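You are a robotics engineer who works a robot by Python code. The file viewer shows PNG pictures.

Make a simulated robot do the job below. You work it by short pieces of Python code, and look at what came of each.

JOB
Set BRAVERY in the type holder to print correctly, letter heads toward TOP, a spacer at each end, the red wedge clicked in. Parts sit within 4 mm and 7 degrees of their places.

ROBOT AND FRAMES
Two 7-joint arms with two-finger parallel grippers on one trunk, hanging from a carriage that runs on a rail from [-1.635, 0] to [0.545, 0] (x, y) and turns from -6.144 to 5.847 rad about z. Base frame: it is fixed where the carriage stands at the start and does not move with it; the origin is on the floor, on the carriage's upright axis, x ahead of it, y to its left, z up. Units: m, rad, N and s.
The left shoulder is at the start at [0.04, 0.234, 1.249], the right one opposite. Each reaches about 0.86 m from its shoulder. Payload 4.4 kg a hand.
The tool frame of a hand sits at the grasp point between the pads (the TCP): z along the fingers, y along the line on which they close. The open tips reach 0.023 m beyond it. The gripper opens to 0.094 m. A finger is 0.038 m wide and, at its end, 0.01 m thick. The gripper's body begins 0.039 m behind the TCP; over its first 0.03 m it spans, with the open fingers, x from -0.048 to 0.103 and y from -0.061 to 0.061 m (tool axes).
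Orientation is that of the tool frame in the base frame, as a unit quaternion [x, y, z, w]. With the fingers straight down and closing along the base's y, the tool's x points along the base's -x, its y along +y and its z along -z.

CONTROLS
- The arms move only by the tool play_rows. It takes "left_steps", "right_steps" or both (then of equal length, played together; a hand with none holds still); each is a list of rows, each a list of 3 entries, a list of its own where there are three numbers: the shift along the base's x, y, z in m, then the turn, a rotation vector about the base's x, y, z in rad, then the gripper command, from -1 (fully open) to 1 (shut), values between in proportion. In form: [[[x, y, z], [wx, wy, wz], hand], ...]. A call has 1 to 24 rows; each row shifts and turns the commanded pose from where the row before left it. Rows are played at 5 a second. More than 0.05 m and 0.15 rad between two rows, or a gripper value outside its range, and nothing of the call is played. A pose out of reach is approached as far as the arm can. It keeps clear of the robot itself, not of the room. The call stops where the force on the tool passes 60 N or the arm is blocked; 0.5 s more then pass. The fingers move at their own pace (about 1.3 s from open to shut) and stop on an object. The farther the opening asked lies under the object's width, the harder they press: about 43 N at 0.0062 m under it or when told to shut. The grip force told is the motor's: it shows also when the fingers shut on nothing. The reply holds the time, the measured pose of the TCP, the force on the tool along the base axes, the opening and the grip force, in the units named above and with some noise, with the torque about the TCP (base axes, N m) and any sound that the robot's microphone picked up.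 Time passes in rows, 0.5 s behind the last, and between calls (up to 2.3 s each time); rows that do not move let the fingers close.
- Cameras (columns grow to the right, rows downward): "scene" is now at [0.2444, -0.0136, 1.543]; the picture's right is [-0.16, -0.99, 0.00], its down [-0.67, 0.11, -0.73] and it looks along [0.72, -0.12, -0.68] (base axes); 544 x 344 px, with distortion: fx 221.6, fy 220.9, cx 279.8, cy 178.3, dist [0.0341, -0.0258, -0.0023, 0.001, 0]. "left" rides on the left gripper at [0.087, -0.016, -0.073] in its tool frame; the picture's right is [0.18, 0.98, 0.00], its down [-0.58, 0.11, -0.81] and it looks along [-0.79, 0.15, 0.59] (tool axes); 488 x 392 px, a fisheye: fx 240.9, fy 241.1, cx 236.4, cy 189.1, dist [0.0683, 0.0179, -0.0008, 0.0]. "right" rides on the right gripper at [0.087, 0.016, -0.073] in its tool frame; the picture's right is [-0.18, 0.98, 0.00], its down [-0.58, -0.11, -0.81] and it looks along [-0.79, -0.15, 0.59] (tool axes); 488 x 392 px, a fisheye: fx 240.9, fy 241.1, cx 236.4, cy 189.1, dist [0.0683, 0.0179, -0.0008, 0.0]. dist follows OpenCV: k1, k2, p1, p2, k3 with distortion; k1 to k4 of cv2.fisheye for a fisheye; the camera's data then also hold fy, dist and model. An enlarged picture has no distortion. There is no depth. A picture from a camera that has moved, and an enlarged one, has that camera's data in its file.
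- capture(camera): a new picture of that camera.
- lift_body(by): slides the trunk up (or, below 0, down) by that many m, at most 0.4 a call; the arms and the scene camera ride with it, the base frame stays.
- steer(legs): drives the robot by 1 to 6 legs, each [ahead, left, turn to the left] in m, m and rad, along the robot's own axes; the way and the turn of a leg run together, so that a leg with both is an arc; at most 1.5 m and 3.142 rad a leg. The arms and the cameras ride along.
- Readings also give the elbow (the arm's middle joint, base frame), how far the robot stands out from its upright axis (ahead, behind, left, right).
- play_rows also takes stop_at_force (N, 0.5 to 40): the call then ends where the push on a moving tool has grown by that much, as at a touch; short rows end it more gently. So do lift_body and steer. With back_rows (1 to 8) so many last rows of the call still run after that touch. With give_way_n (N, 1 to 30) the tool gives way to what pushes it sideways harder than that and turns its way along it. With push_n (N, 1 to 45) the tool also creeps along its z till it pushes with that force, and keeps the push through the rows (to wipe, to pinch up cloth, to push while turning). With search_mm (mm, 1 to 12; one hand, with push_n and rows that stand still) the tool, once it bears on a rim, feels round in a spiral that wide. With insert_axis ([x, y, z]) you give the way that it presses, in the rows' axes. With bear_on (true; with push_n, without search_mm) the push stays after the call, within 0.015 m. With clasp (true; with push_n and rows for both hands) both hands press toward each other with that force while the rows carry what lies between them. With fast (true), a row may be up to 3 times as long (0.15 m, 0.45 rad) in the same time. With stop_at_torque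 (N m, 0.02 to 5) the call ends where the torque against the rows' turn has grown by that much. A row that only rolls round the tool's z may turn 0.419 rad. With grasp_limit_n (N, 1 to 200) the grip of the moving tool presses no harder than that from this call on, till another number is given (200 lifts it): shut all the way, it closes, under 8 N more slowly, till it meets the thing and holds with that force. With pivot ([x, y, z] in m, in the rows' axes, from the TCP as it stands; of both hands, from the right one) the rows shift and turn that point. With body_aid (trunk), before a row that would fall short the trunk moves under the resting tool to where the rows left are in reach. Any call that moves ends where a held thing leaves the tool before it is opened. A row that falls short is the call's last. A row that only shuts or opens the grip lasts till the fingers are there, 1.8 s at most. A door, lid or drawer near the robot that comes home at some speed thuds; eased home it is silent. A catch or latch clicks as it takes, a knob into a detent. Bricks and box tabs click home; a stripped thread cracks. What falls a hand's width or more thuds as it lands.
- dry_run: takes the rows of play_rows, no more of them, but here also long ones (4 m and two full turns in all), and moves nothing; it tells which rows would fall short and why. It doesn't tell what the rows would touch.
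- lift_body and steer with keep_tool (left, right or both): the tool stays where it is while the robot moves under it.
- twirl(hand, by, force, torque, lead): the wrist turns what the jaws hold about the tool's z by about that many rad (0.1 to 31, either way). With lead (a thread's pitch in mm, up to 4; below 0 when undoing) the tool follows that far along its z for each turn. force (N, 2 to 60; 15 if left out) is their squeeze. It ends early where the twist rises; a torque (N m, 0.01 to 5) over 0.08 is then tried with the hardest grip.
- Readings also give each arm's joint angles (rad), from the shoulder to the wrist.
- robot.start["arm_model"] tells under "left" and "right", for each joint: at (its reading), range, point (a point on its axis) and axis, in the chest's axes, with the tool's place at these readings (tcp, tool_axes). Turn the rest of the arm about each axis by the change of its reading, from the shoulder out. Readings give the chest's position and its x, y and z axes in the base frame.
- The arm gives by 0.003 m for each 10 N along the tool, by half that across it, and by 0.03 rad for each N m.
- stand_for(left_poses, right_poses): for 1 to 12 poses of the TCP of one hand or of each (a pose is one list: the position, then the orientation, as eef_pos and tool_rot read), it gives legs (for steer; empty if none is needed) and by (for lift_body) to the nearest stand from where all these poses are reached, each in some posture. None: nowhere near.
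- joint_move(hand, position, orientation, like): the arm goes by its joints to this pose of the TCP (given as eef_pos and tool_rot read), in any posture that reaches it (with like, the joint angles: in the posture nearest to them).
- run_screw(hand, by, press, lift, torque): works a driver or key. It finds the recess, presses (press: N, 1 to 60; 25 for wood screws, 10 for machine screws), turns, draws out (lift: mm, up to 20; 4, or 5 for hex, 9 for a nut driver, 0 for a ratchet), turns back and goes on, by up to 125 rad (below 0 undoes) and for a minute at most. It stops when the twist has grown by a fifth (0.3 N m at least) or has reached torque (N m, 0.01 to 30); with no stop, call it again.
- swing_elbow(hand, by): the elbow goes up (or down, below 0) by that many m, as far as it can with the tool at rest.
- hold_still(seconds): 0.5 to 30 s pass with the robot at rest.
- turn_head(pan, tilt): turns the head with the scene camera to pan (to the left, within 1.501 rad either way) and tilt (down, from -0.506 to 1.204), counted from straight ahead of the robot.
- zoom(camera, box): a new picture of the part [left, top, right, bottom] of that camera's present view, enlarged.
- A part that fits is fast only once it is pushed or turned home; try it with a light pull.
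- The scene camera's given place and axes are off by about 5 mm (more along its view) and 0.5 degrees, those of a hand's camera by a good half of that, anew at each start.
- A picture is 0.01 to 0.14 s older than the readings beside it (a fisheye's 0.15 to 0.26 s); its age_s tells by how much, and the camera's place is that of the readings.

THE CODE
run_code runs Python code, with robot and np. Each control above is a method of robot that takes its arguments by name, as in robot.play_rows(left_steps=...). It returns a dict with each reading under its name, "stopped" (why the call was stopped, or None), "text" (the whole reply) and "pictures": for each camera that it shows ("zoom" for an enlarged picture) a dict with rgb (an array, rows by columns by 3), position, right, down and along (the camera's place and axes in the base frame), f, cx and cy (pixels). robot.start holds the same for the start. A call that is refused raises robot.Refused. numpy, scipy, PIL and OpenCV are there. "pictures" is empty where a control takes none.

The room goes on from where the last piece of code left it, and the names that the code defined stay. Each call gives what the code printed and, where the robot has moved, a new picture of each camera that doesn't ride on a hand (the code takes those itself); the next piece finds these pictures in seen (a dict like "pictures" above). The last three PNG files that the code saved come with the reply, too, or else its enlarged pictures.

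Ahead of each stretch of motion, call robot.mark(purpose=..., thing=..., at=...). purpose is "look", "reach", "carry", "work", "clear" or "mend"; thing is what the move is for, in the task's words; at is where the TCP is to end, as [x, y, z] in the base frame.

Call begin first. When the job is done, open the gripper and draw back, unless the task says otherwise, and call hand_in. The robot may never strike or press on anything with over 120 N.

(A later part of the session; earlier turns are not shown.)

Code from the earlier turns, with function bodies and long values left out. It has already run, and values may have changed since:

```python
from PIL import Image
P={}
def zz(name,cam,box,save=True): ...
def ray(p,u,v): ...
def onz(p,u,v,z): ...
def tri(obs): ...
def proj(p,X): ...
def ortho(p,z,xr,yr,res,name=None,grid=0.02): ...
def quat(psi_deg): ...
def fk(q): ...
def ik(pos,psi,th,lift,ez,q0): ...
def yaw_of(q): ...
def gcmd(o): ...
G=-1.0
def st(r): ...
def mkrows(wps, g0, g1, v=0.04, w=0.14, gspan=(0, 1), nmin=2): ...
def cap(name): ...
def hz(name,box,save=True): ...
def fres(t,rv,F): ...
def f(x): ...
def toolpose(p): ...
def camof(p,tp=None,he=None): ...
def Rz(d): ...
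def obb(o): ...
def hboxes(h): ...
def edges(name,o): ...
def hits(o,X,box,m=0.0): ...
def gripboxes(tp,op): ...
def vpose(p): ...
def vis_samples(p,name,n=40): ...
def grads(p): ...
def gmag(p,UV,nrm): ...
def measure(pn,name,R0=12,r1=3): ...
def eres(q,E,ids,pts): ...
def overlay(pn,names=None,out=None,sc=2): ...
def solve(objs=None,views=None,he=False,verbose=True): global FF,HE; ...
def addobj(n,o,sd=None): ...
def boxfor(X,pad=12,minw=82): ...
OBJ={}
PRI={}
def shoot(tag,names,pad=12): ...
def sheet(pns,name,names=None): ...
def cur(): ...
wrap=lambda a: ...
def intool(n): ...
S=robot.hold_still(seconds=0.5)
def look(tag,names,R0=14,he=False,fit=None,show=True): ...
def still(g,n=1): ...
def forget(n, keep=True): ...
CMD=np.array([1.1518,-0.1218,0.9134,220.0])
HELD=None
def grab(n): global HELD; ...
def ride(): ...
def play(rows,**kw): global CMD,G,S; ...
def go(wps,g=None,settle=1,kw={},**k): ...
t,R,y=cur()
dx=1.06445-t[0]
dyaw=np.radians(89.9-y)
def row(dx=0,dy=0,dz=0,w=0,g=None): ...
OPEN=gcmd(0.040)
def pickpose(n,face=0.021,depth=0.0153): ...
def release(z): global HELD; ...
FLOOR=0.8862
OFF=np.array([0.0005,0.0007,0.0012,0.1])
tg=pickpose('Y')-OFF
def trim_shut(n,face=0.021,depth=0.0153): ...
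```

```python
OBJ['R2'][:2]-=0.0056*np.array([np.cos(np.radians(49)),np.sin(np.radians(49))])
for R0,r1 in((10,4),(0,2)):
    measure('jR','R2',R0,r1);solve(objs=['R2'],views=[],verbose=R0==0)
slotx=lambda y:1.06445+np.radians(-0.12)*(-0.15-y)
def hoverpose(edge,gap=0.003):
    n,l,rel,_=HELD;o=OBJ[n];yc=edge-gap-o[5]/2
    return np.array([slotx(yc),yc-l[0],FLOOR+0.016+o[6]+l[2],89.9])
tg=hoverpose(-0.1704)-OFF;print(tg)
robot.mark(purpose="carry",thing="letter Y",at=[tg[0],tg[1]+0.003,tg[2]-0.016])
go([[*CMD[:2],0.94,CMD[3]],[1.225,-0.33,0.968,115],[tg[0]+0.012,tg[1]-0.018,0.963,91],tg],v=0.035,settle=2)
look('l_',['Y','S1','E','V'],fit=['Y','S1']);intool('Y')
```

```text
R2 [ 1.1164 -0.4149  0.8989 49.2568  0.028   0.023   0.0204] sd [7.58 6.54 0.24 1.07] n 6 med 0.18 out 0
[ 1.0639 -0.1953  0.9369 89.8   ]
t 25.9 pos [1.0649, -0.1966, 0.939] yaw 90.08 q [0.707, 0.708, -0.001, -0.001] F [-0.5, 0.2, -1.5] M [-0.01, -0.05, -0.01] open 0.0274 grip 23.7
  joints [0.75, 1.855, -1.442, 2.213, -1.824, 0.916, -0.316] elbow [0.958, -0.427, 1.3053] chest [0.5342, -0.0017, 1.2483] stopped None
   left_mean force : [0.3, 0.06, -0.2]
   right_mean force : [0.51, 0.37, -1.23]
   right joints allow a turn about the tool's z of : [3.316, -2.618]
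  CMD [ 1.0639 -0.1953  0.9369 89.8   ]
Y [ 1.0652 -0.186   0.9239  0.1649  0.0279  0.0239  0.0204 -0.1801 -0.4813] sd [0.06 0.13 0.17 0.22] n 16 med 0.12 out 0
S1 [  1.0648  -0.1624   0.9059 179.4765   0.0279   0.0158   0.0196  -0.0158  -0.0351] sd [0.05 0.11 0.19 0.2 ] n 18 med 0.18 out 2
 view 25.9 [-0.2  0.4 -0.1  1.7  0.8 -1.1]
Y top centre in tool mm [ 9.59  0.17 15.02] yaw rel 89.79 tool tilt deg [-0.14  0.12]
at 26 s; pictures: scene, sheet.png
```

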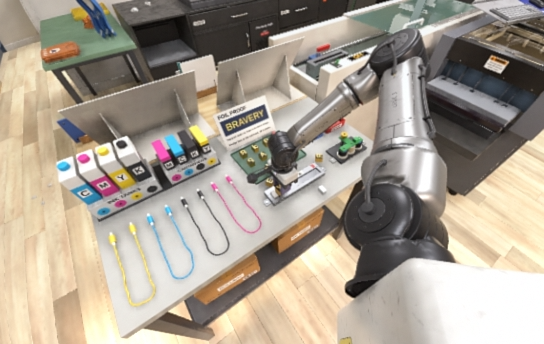

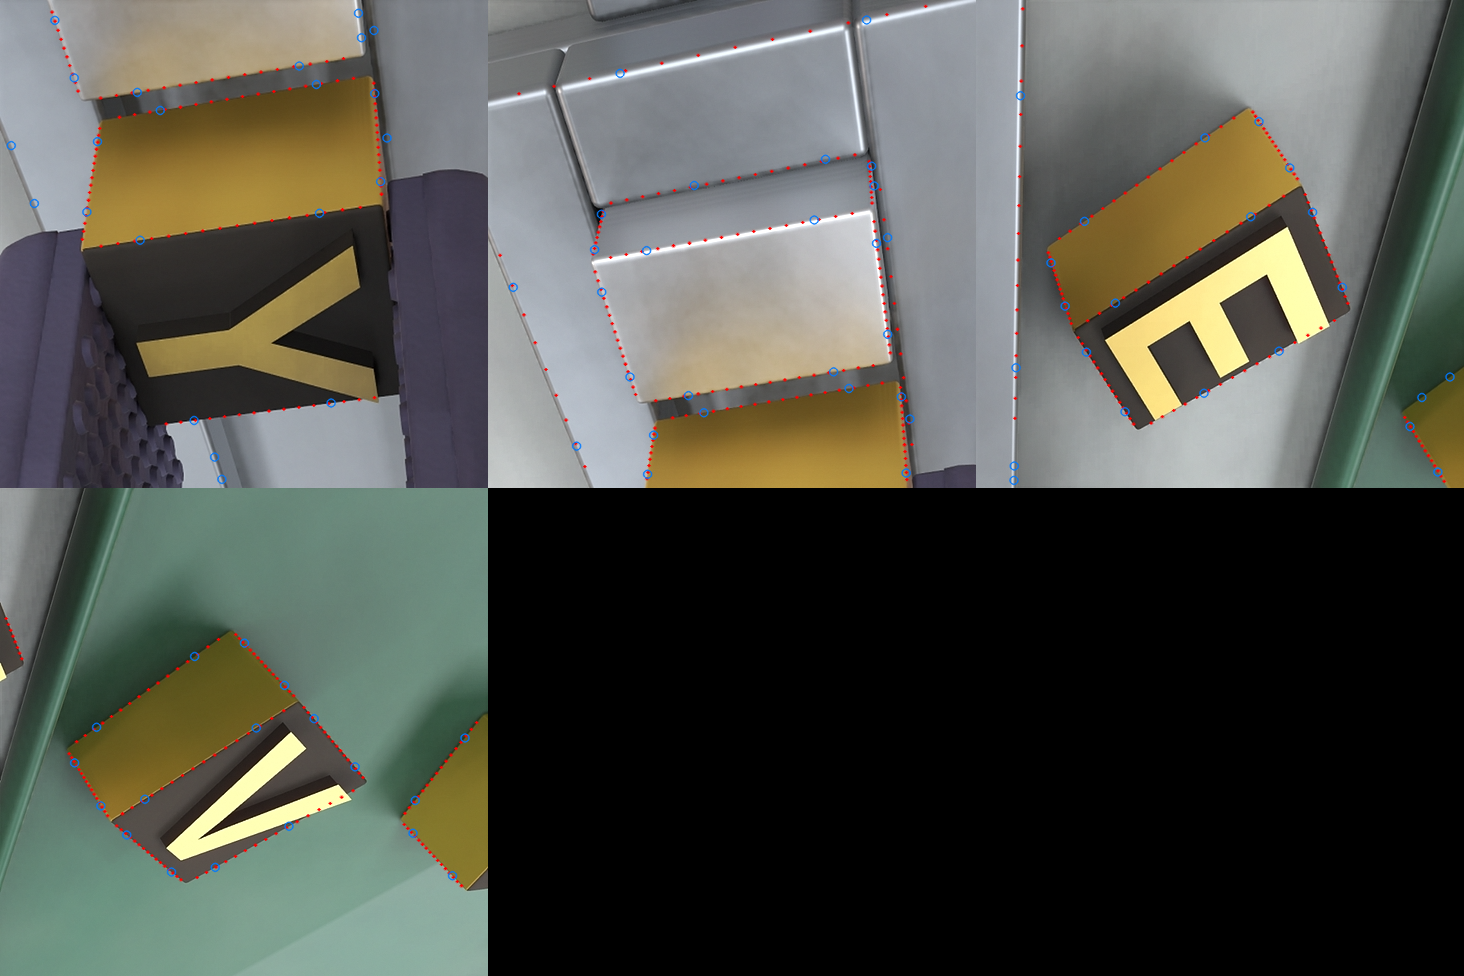

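```python
def insert(edge,extra=0.0002,xs=None):
    n=HELD[0];o=OBJ[n];t,R,y=cur();print('OFF here',np.r_[t,y]-CMD)
    dx=(slotx(o[1]) if xs is None else xs)-(o[0]+t[0])/2;dz=FLOOR+0.0004-(o[2]-o[6]);dy=edge-(o[1]+o[5]/2)+extra;w=np.radians(-0.1-((o[3]+90)%180-90))*0.7
    print('dx,dy,dz,w',dx,dy,dz,w)
    ns=max(1,int(np.ceil(dy/0.005)))
    play([row(dx,0,dz*0.22,w),row(dz=dz*0.26),row(dz=dz*0.26),row(0,min(dy*0.3,0.001),dz*0.22)]+[row(0,(dy-min(dy*0.3,0.001))/ns,dz*0.04/ns)]*ns+still(G,1),stop_at_force=6)
insert(-0.1703)
look('m_',['Y','S1','E','V'],fit=['Y']);intool('Y')
OBJ['R2'][:2]-=0.0056*np.array([np.cos(np.radians(49)),np.sin(np.radians(49))]);overlay('jR');
```

```text
OFF here [ 0.0012 -0.0003  0.0021  0.1509]
dx,dy,dz,w -0.0007274018368315094 0.003982897528912893 -0.016881676146703994 -0.0032362057929528373
t 27.3 pos [1.0637, -0.1924, 0.9251] yaw 89.51 q [0.71, 0.704, -0.002, -0.002] F [-0.3, -2.3, 2.1] M [0.0, 0.06, -0.01] open 0.0274 grip 23.1
  joints [0.737, 1.819, -1.459, 2.196, -1.861, 0.897, -0.276] elbow [0.9673, -0.4225, 1.2972] chest [0.5344, -0.002, 1.2484] stopped None
   right joints allow a turn about the tool's z of : [3.316, -2.793]
  CMD [ 1.0631 -0.1913  0.92   89.6146]
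Y [ 1.0634 -0.183   0.909  -0.661   0.0279  0.0239  0.0204  0.2959 -0.1125] sd [2.   1.16 1.34 0.8 ] n 4 med 0.03 out 0
 view 27.3 [ 0.7 -1.7 -0.9 -0.2  1.3 -5.6]
Y top centre in tool mm [10.19 -0.74 14.31] yaw rel 89.85 tool tilt deg [-0.34  0.01]
at 27 s; pictures: scene, sheet.png, ov_jR.png
```

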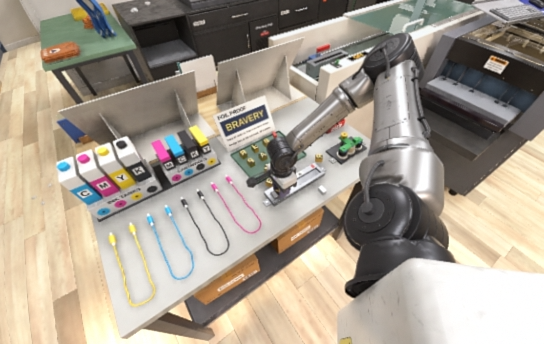

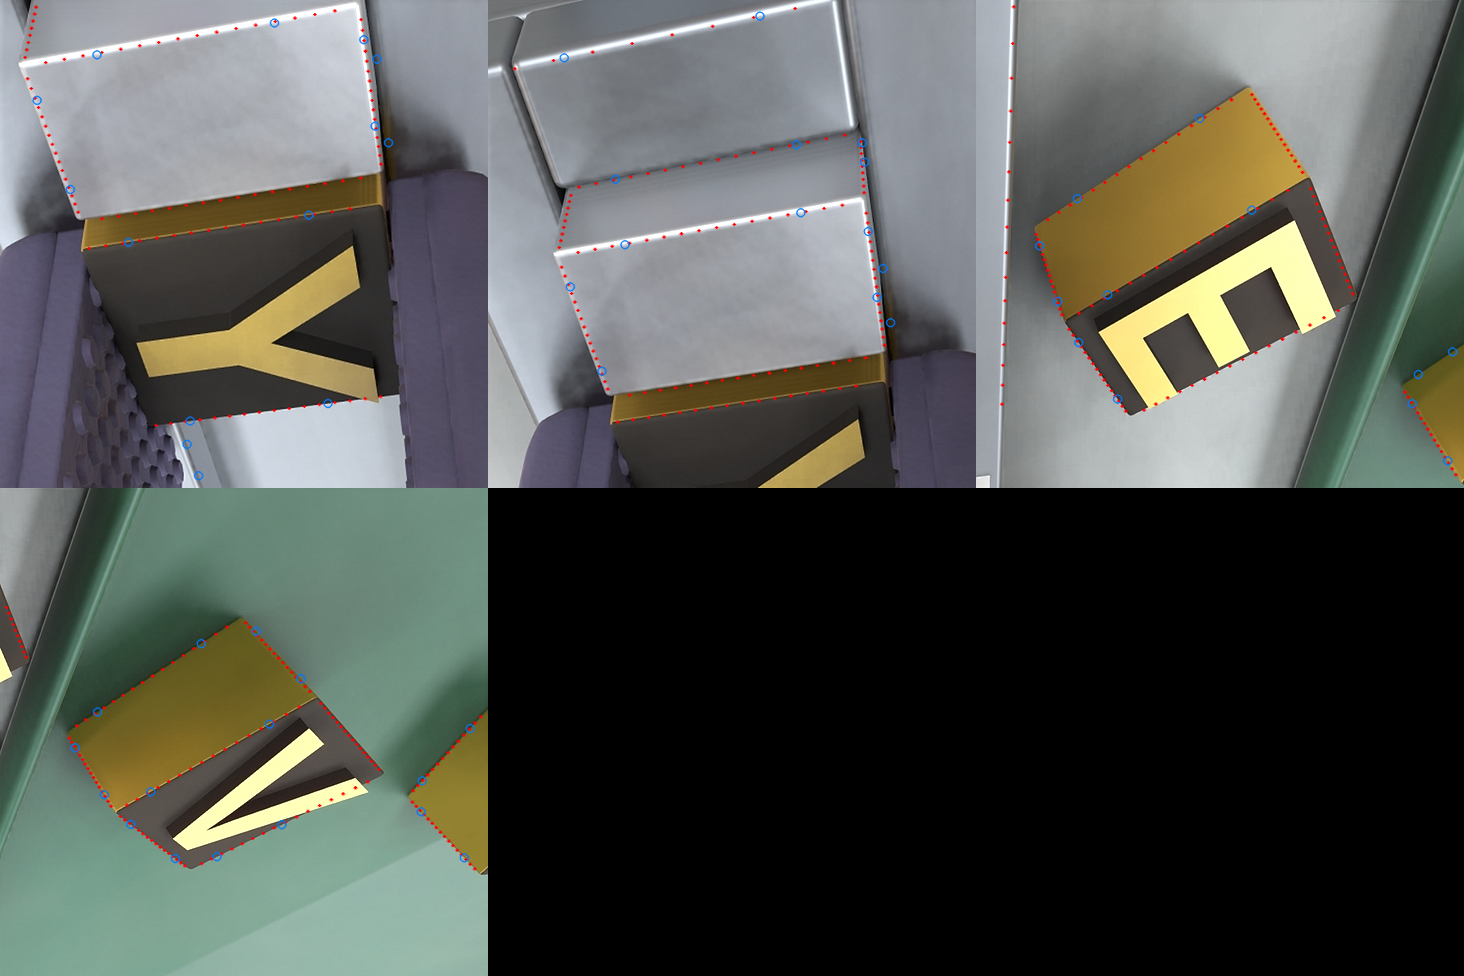

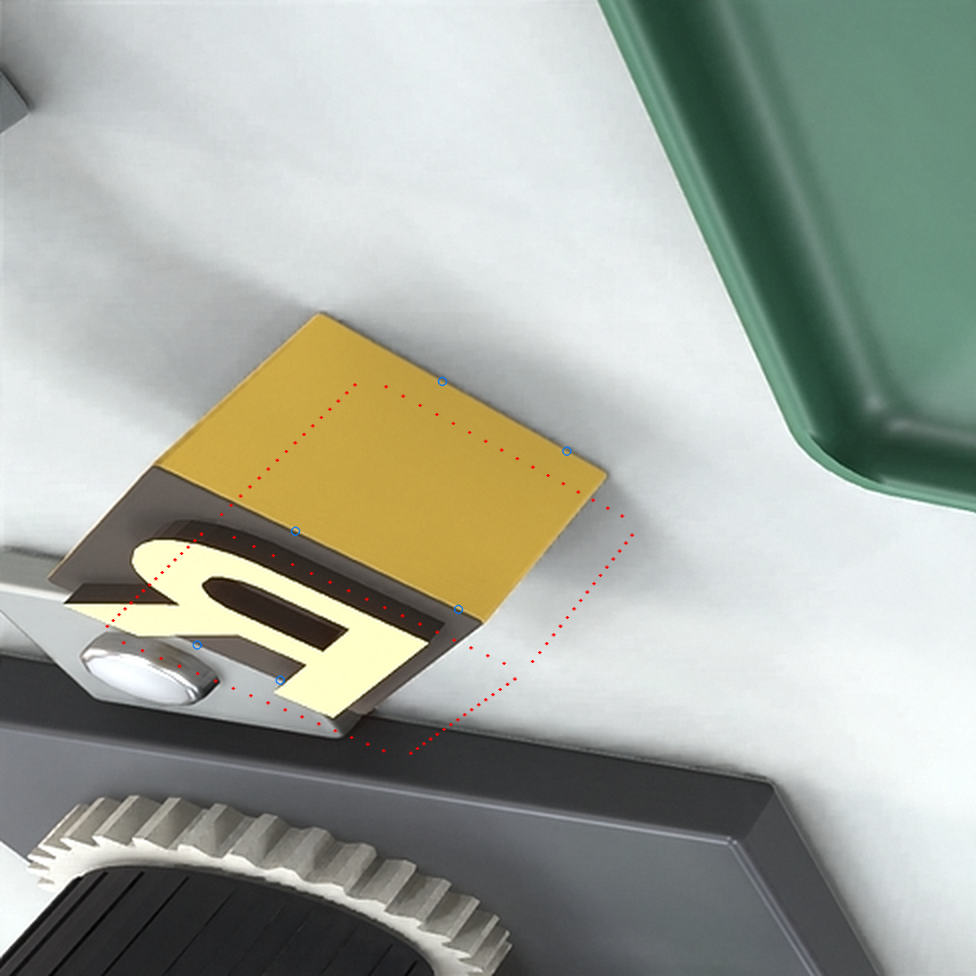

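```python
OBJ['R2'][:2]=np.array([1.1164,-0.4149])+0.0045*np.array([-0.758,0.652]);PRI['R2'][0][:2]=OBJ['R2'][:2]
for R0,r1 in((12,4),(0,2)):
    measure('jR','R2',R0,r1);solve(objs=['R2'],views=[],verbose=R0==0)
for n in('jC','c2','c3','j_W','jR'):P[n+'c']=camof(P[n],vpose(P[n]))
print('card TR',tri([('jCc',571,469),('a2',717,143)]),'blue BR',tri([('jCc',386,184),('c2c',249,850)]),tri([('jCc',386,184),('a2',699,339)]),'blue TR',tri([('jCc',529,354),('a2',694,215)]),'card BR',tri([('jCc',259,76),('c2c',274,753)]))
print('blue BL',tri([('c3c',571,545),('a2',282,374)]))
zz('n0','scene',[305,122,375,166]);
im=P['a0']['rgb'][135:205,370:470];Image.fromarray(im).resize((1000,700),Image.LANCZOS).save('a0crop.png')
```

```text
R2 [ 1.1124 -0.4116  0.8988 49.3998  0.028   0.0229  0.0204] sd [0.27 0.33 0.22 0.26] n 14 med 0.14 out 0
card TR (array([ 1.4421, -0.3811,  1.0147]), [0.0003, 0.0003]) blue BR (array([ 1.3965, -0.3676,  0.9325]), [0.0003, 0.0003]) (array([ 1.3988, -0.3682,  0.9325]), [0.0009, 0.0009]) blue TR (array([ 1.4275, -0.368 ,  0.9854]), [0.0, 0.0]) card BR (array([ 1.3882, -0.4007,  0.8607]), [0.0001, 0.0001])
blue BL (array([ 1.3967, -0.1556,  0.9325]), [0.001, 0.001])
at 27 s; pictures: n0.png, a0crop.png
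```

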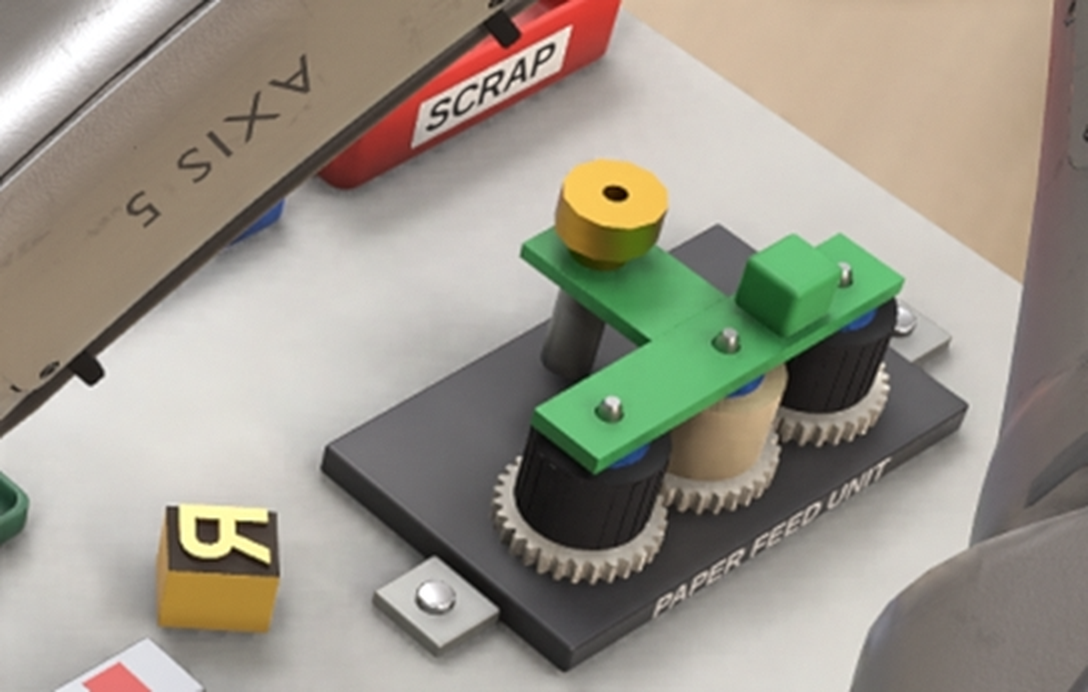

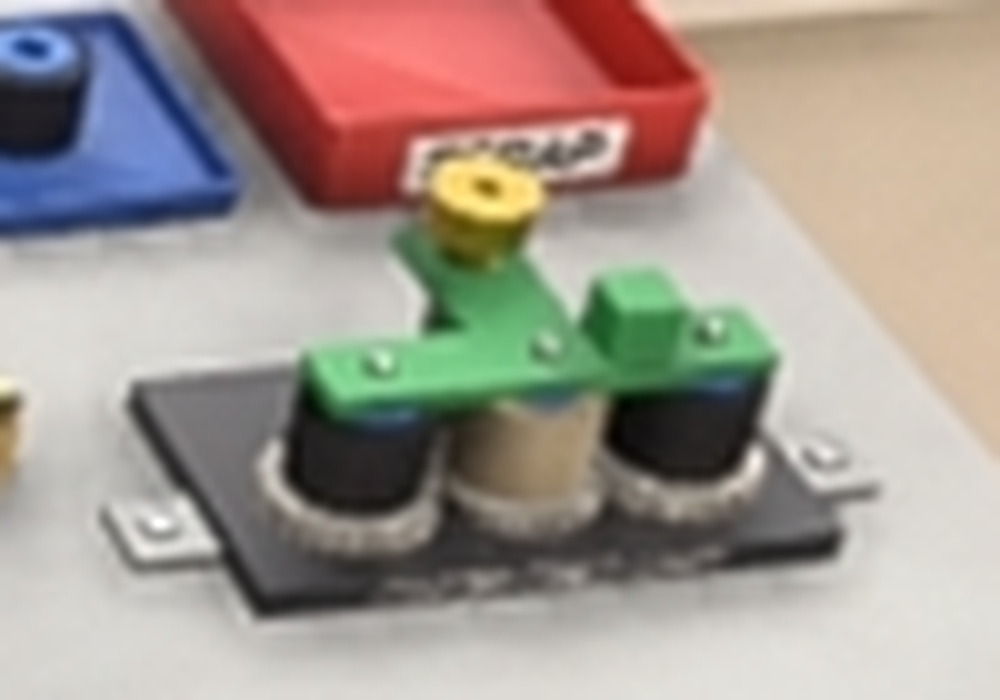

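```python
c=lambda u,v:((370+u/10)*2,(135+v/10)*2)
k1=tri([('a0',*c(487,188)),('n0',615,192)]);k2=tri([('a0',*c(302,352)),('n0',535,408)]);k3=tri([('a0',*c(132,383)),('n0',326,445)]);print(k1,k2,k3)
assert k2[0][2]<0.945 and k1[0][1]<-0.52
def letgo(thing,dz=0.0,dy=0.0,g=None):
    n=HELD[0];robot.mark(purpose="clear",thing=thing,at=[CMD[0],CMD[1],0.945]);release(FLOOR)
    g=OPEN if g is None else g
    play(([row(0,dy,dz)] if dz or dy else [])+[row(g=g)])
letgo("letter Y",dz=-0.0015)
tg=pickpose('R2')-[0.0004,-0.0005,0.0,0];print(tg)
robot.mark(purpose="reach",thing="letter R",at=tg[:3].tolist())
go([[*CMD[:2],0.945,CMD[3]],[1.075,-0.23,0.96,97],[tg[0]-0.004,tg[1]+0.015,0.955,tg[3]-1],[*tg[:2],0.936,tg[3]],tg],v=0.035,settle=2)
look('n_',['R2'],fit=['R2']);intool('R2');cap('n1');
```

```text
(array([ 1.1131, -0.5388,  0.9495]), [0.0003, 0.0003]) (array([ 1.0811, -0.4834,  0.9299]), [0.0007, 0.0007]) (array([ 1.1274, -0.4652,  0.8911]), [0.0005, 0.0005])
t 28.3 pos [1.0626, -0.1909, 0.9217] yaw 89.51 q [0.71, 0.704, -0.001, -0.001] F [-2.1, 1.0, 1.4] M [-0.02, 0.02, -0.03] open 0.0404 grip 0.1
  joints [0.733, 1.815, -1.464, 2.196, -1.871, 0.892, -0.267] elbow [0.9687, -0.4193, 1.2955] chest [0.5342, -0.0018, 1.2482] stopped None
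   right joints allow a turn about the tool's z of : [3.316, -2.793]
  CMD [ 1.0631 -0.1913  0.9185 89.6146]
[  1.1193  -0.4173   0.9141 139.3998]
t 30.9 pos [1.1183, -0.419, 0.9166] yaw 139.40 q [0.347, 0.938, -0.001, -0.003] F [-0.6, -0.4, 1.0] M [-0.01, -0.03, -0.02] open 0.0403 grip 0.1
  joints [0.869, 2.0, -1.808, 1.693, -1.288, 0.688, -2.117] elbow [0.9081, -0.4581, 1.3267] chest [0.5342, -0.0017, 1.2486] stopped None
   left_mean force : [0.42, 0.37, 0.15]
   right_mean force : [0.3, -0.15, -0.42]
   right joints allow a turn about the tool's z of : [6.283, -0.873]
  CMD [  1.1193  -0.4173   0.9141 139.3998]
R2 [ 1.1123 -0.4118  0.8988 49.3386  0.0281  0.023   0.0205] sd [0.2  0.25 0.17 0.15] n 26 med 0.16 out 0
 view 30.9 [ 0.9 -0.1 -1.  -0.4 -0.4  0. ]
R2 top centre in tool mm [ 9.84  0.6  16.98] yaw rel 90.00 tool tilt deg [-0.32  0.  ]
at 31 s; pictures: scene, sheet.png, n1.png
```

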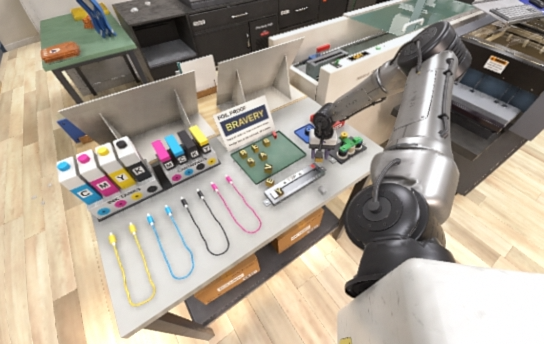

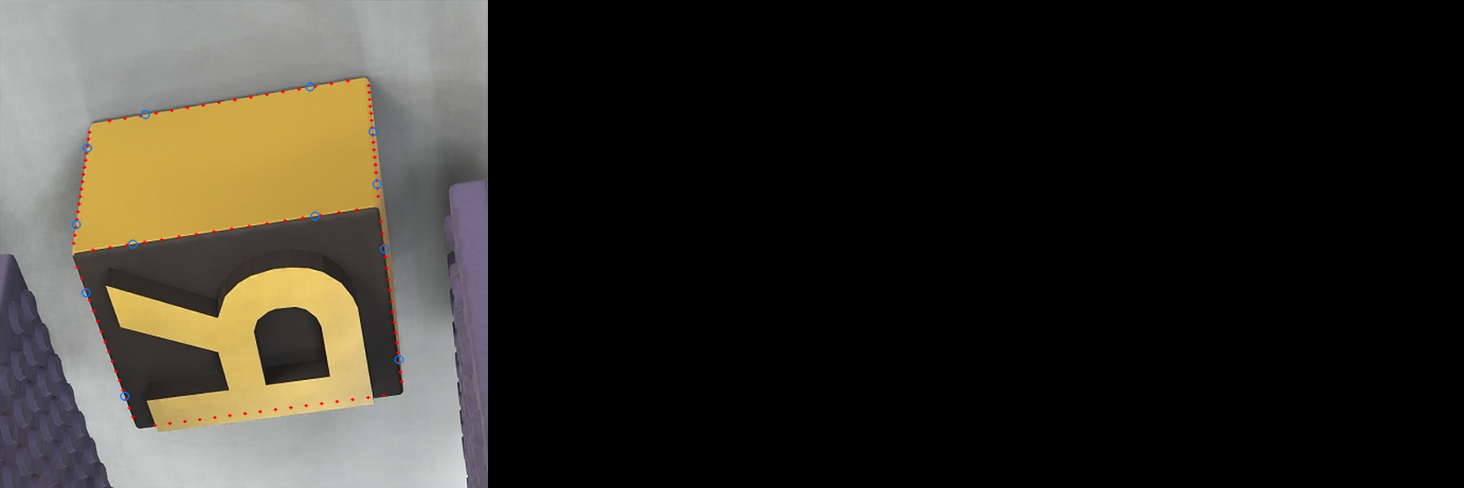

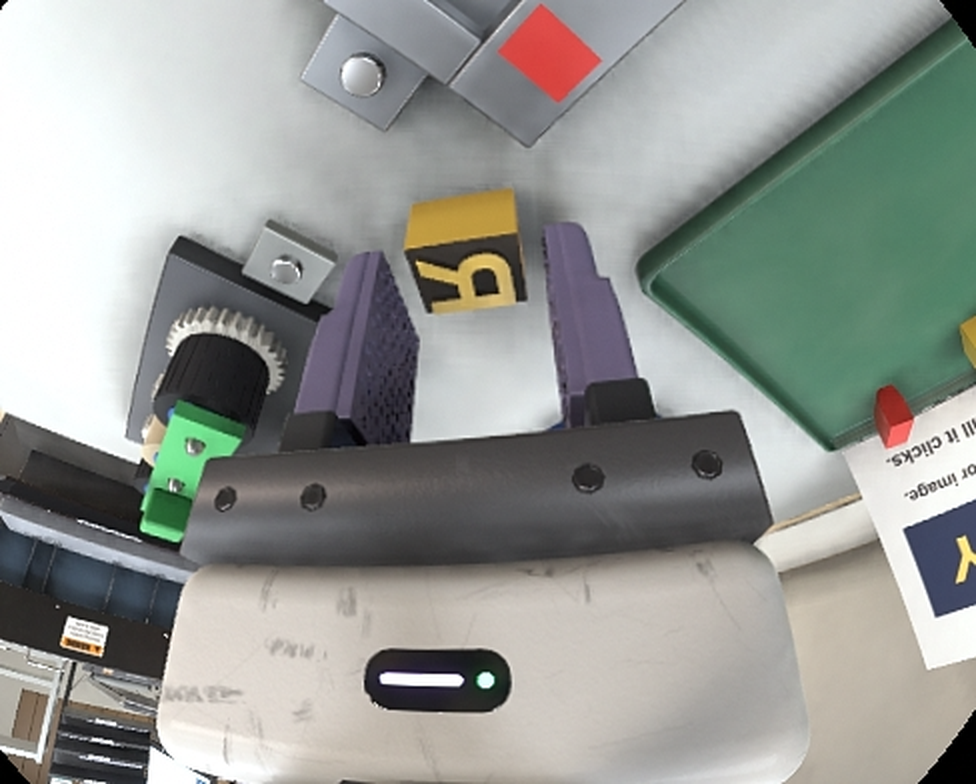

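```python
hz('nH',[150,0,320,110]);hz('nW',[405,168,487,250]);
for pn,n in(('nH','H'),('nW','W')):
    for R0,r1 in((12,4),(0,2)): measure(pn,n,R0,r1);solve(objs=[n],views=[],verbose=R0==0)
trim_shut('R2');look('o_',['R2'],fit=['R2'],show=False);intool('R2');grab('R2')
assert 0.026<S['right_opening']<0.029
OFF=np.array([0.0004,-0.0001,0.002,0.0])
OBJ['Y'][:2]=[1.0643,-0.1824];PRI['Y'][0][:2]=OBJ['Y'][:2]
tg=hoverpose(-0.1944)-OFF;print(tg)
robot.mark(purpose="carry",thing="letter R",at=[tg[0],tg[1]+0.003,tg[2]-0.016])
go([[*CMD[:2],0.94,CMD[3]],[1.11,-0.385,0.962,131],[tg[0]+0.003,tg[1]-0.018,0.958,91],tg],v=0.035,settle=2)
look('p_',['R2','Y','S1','E','V'],fit=['R2','Y']);intool('R2')
```

```text
H [ 1.0646 -0.2596  0.8958 -0.0229  0.0299  0.2118  0.01    0.0211  0.0111  0.0112] sd [0.02 0.03 0.08 0.01] n 86 med 0.25 out 9
W [  1.3244  -0.3454   0.9039 -15.3509   0.0274   0.0117   0.024 ] sd [0.16 0.08 0.08 0.52] n 32 med 0.49 out 0
trim [ 0.0001  0.0007 -0.0016  0.005 ] OFF here [ 0.0002 -0.0013  0.0016 -0.0661]
t 32.1 pos [1.1202, -0.4178, 0.9141] yaw 139.40 q [0.347, 0.938, -0.002, -0.002] F [0.4, 0.0, 0.3] M [0.01, -0.06, 0.02] open 0.0277 grip 24.6
  joints [0.867, 1.995, -1.806, 1.691, -1.29, 0.684, -2.112] elbow [0.9118, -0.4525, 1.3253] chest [0.5342, -0.0018, 1.2486] stopped None
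   right joints allow a turn about the tool's z of : [6.283, -0.873]
  CMD [  1.1193  -0.4167   0.9125 139.4048]
R2 [ 1.1127 -0.4105  0.8995 49.6551  0.0281  0.023   0.0205  0.4104 -0.2242] sd [0.52 0.54 0.59 0.37] n 8 med 0.13 out 0
 view 32.1 [-0. -0. -0. -0.  0. -0.]
R2 top centre in tool mm [ 9.29  0.09 14.61] yaw rel 89.70 tool tilt deg [-0.29 -0.07]
held R2 [ 9.29  0.   14.61] -90 pitch deg 0.08
[ 1.0639 -0.2181  0.9353 89.9   ]
t 34.8 pos [1.0652, -0.2192, 0.9354] yaw 89.84 q [0.708, 0.706, 0.001, -0.001] F [0.0, 0.8, -0.1] M [-0.02, -0.01, 0.0] open 0.0275 grip 24.5
  joints [0.679, 1.897, -1.438, 2.194, -1.808, 0.833, -0.367] elbow [0.9519, -0.4292, 1.3234] chest [0.5334, 0.0006, 1.25] stopped None
   left_mean force : [0.01, 0.06, 0.01]
   right_mean force : [0.63, 0.57, -2.06]
   right joints allow a turn about the tool's z of : [3.316, -2.618]
  CMD [ 1.0639 -0.2181  0.9353 89.9   ]
R2 [ 1.0645 -0.2086  0.9218  0.2469  0.0281  0.023   0.0205 -0.4242 -0.6261] sd [0.08 0.16 0.19 0.34] n 12 med 0.13 out 0
Y [ 1.0646 -0.1821  0.9075 -0.5125  0.0279  0.0239  0.0204  0.0248  0.0359] sd [0.03 0.12 0.18 0.15] n 16 med 0.03 out 0
 view 34.8 [-0.4  0.2 -0.2  2.3  1.7  0.2]
R2 top centre in tool mm [ 9.27  0.03 13.85] yaw rel 89.62 tool tilt deg [-0.08  0.25]
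at 35 s; pictures: scene, nH.png, nW.png, sheet.png
```

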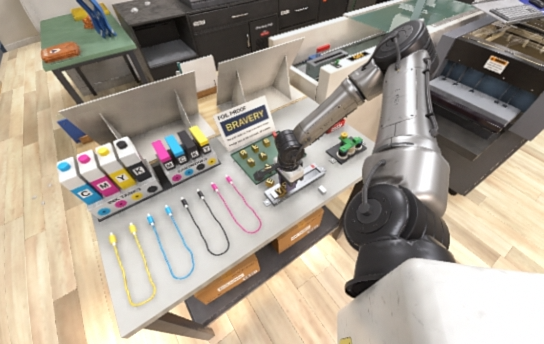

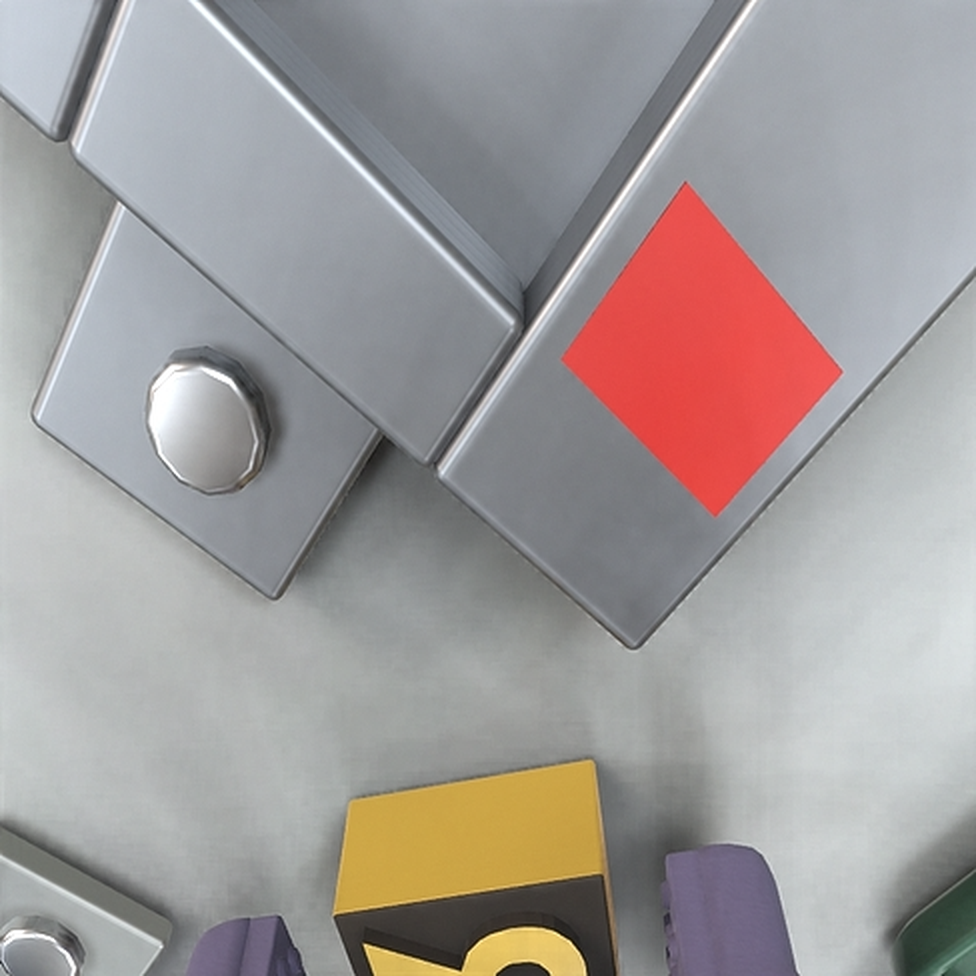

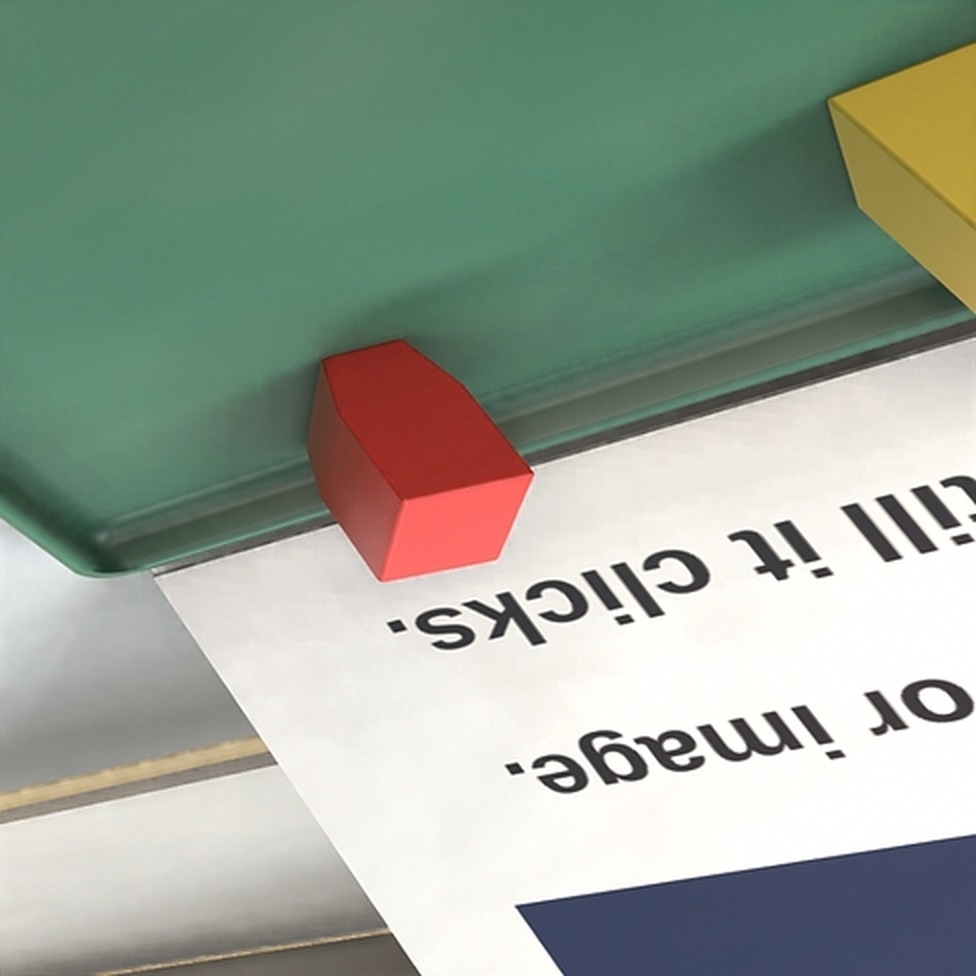

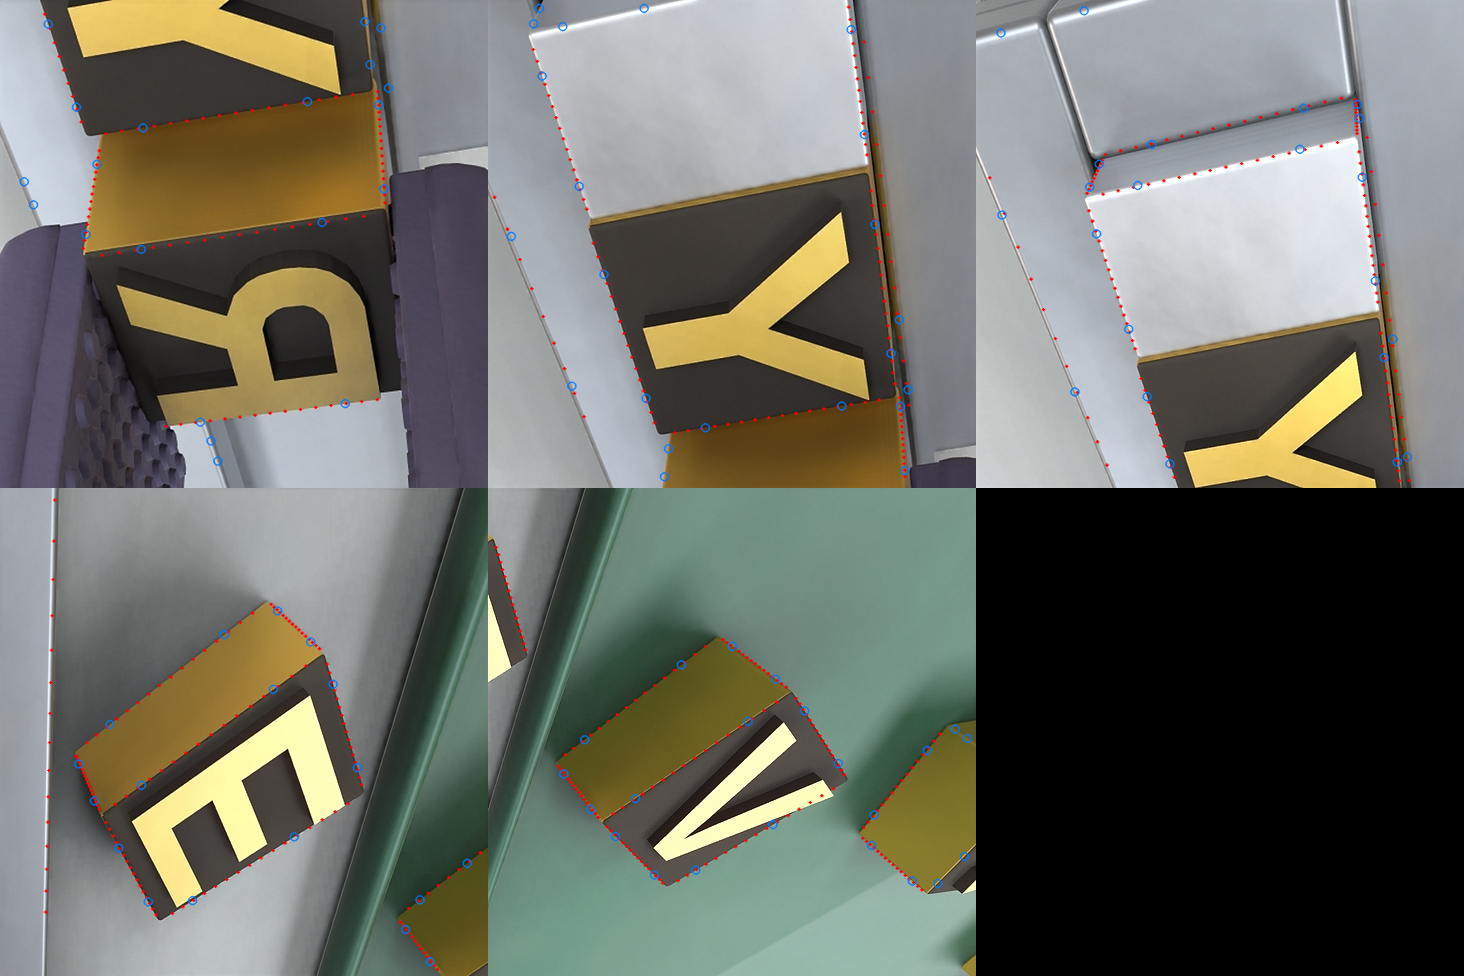

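```python
FLOOR=0.8865;OBJ['R2'][2]=0.9213
slotx=lambda y:1.0645+np.radians(-0.04)*(-0.15-y)
insert(-0.1942)
look('q_',['R2','Y','E','V'],fit=['R2']);intool('R2')
```

```text
OFF here [ 0.0005  0.0001  0.0003 -0.0284]
dx,dy,dz,w -9.805950778707384e-06 0.0031355003407470216 -0.013929039489777528 -0.004238175371071119
t 36.8 pos [1.0643, -0.2163, 0.923] yaw 89.43 q [0.711, 0.704, 0.0, 0.0] F [-0.7, -0.2, -2.0] M [-0.02, 0.03, 0.01] open 0.0275 grip 24.3
  joints [0.67, 1.866, -1.45, 2.178, -1.838, 0.82, -0.333] elbow [0.9592, -0.4246, 1.3137] chest [0.5332, 0.0006, 1.25] stopped None
   right joints allow a turn about the tool's z of : [3.316, -2.618]
  CMD [ 1.0639 -0.2149  0.9213 89.6572]
R2 [ 1.0642 -0.2063  0.9087 -0.5692  0.0281  0.023   0.0205 -0.1693 -0.023 ] sd [2.   1.17 1.33 0.81] n 4 med 0.00 out 0
 view 36.8 [ 0.6 -0.3 -1.1  2.6  2.4  0. ]
R2 top centre in tool mm [ 9.54 -0.61 13.52] yaw rel 90.01 tool tilt deg [-0.16  0.19]
at 37 s; pictures: scene, sheet.png
```

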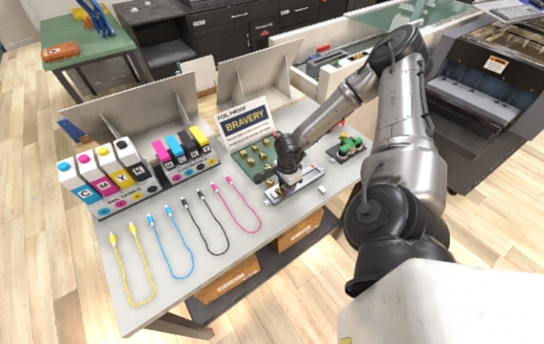

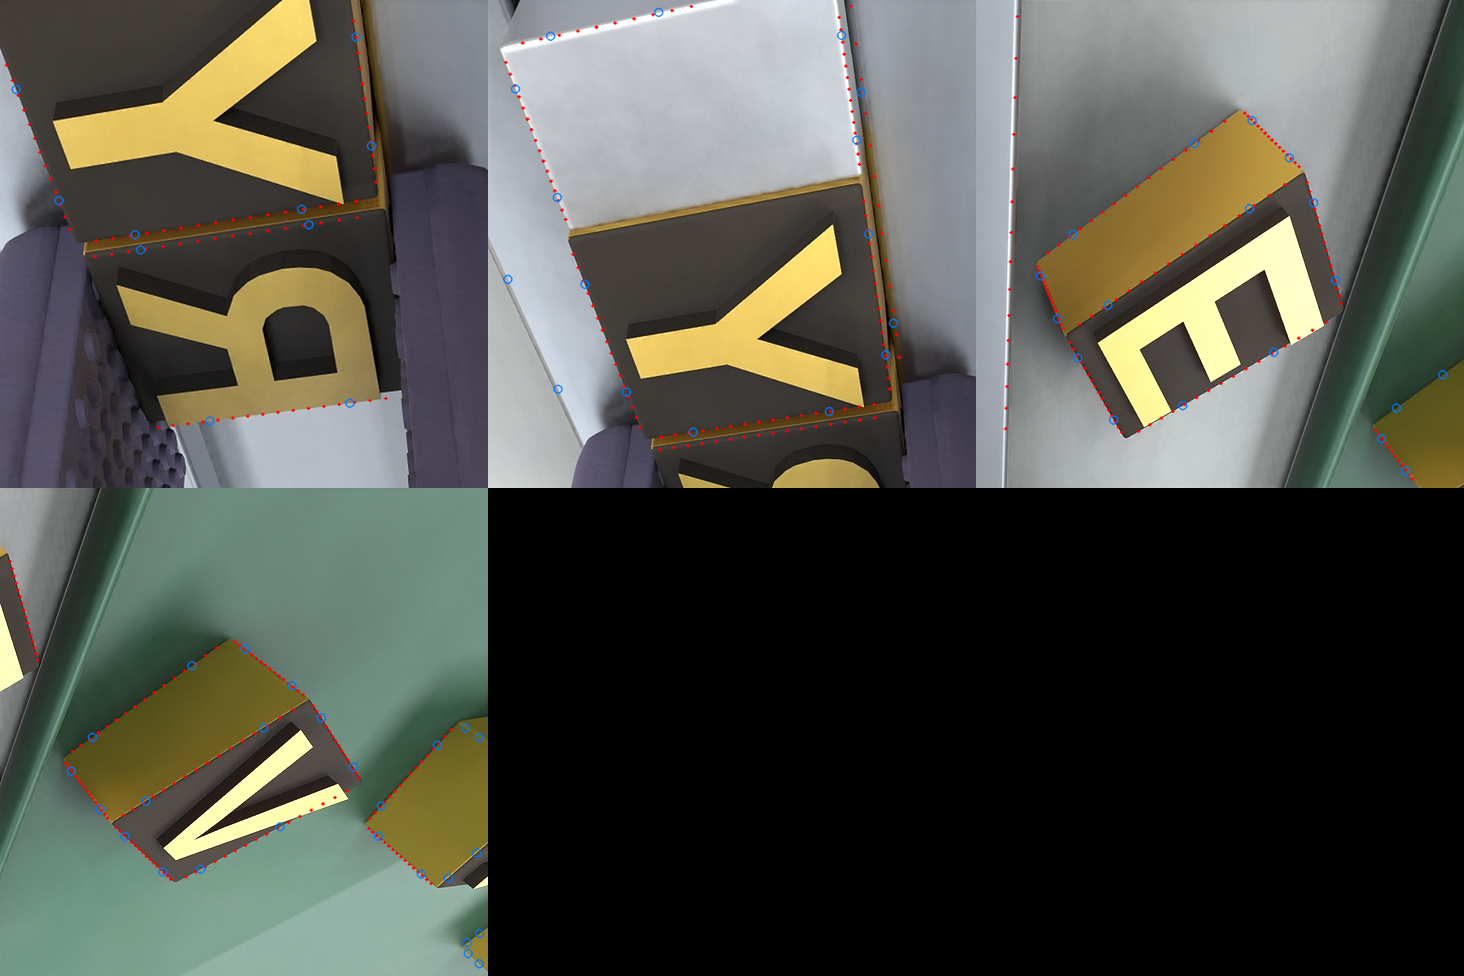

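```python
letgo("letter R",dz=-0.0005,dy=0.0002)
OBJ['R2'][:2]=[1.0645,-0.2058];PRI['R2'][0][:2]=OBJ['R2'][:2]
def pickE(s=0.011,depth=0.0158):
    o=OBJ['E'];psi=o[3]-180;a=np.radians(psi);return np.array([o[0]+s*np.cos(a),o[1]+s*np.sin(a),o[2]+depth,psi])
tg=pickE()-[0.0004,0,0.0,0];print(tg)
robot.mark(purpose="reach",thing="letter E",at=tg[:3].tolist())
go([[*CMD[:2],0.943,CMD[3]],[1.10,-0.197,0.955,60],[*tg[:2],0.94,tg[3]],tg],g=gcmd(0.031),gspan=(0.3,1),v=0.02,settle=2)
look('r_',['E','R2','Y'],fit=['R2']);intool('E');cap('r1');
```

```text
t 37.7 pos [1.0654, -0.2156, 0.9252] yaw 89.43 q [0.711, 0.704, 0.001, -0.001] F [-0.1, -1.1, 0.3] M [-0.01, 0.02, 0.02] open 0.0407 grip 0.0
  joints [0.668, 1.864, -1.449, 2.175, -1.836, 0.822, -0.335] elbow [0.9599, -0.4246, 1.3117] chest [0.5334, 0.0006, 1.25] stopped None
   right joints allow a turn about the tool's z of : [3.316, -2.618]
  CMD [ 1.0639 -0.2147  0.9208 89.6572]
[ 1.1335 -0.1787  0.9149 29.3364]
t 40.8 pos [1.1358, -0.1798, 0.9171] yaw 29.32 q [0.967, 0.253, -0.001, -0.001] F [0.2, 0.2, -0.2] M [0.03, 0.02, 0.03] open 0.0314 grip 0.1
  joints [0.724, 1.705, -1.34, 1.963, -1.721, 0.97, 0.6] elbow [0.9904, -0.4049, 1.2656] chest [0.5324, 0.0004, 1.2472] stopped None
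   left_mean force : [0.25, 0.23, -0.36]
   right_mean force : [0.6, -0.16, -0.02]
   right joints allow a turn about the tool's z of : [2.269, -3.491]
  CMD [ 1.1335 -0.1787  0.9149 29.3364]
R2 [ 1.0645 -0.2058  0.907  -0.5692  0.0281  0.023   0.0205  0.      0.    ] sd [2.  4.  0.7 3. ] n 1 med 0.00 out 0
 view 40.8 [ 0.3  1.1 -1.3  0.6 -1.1 -0.5]
E top centre in tool mm [-13.94  -0.53  17.17] yaw rel 179.94 tool tilt deg [-0.03  0.04]
at 41 s; pictures: scene, sheet.png, r1.png
```

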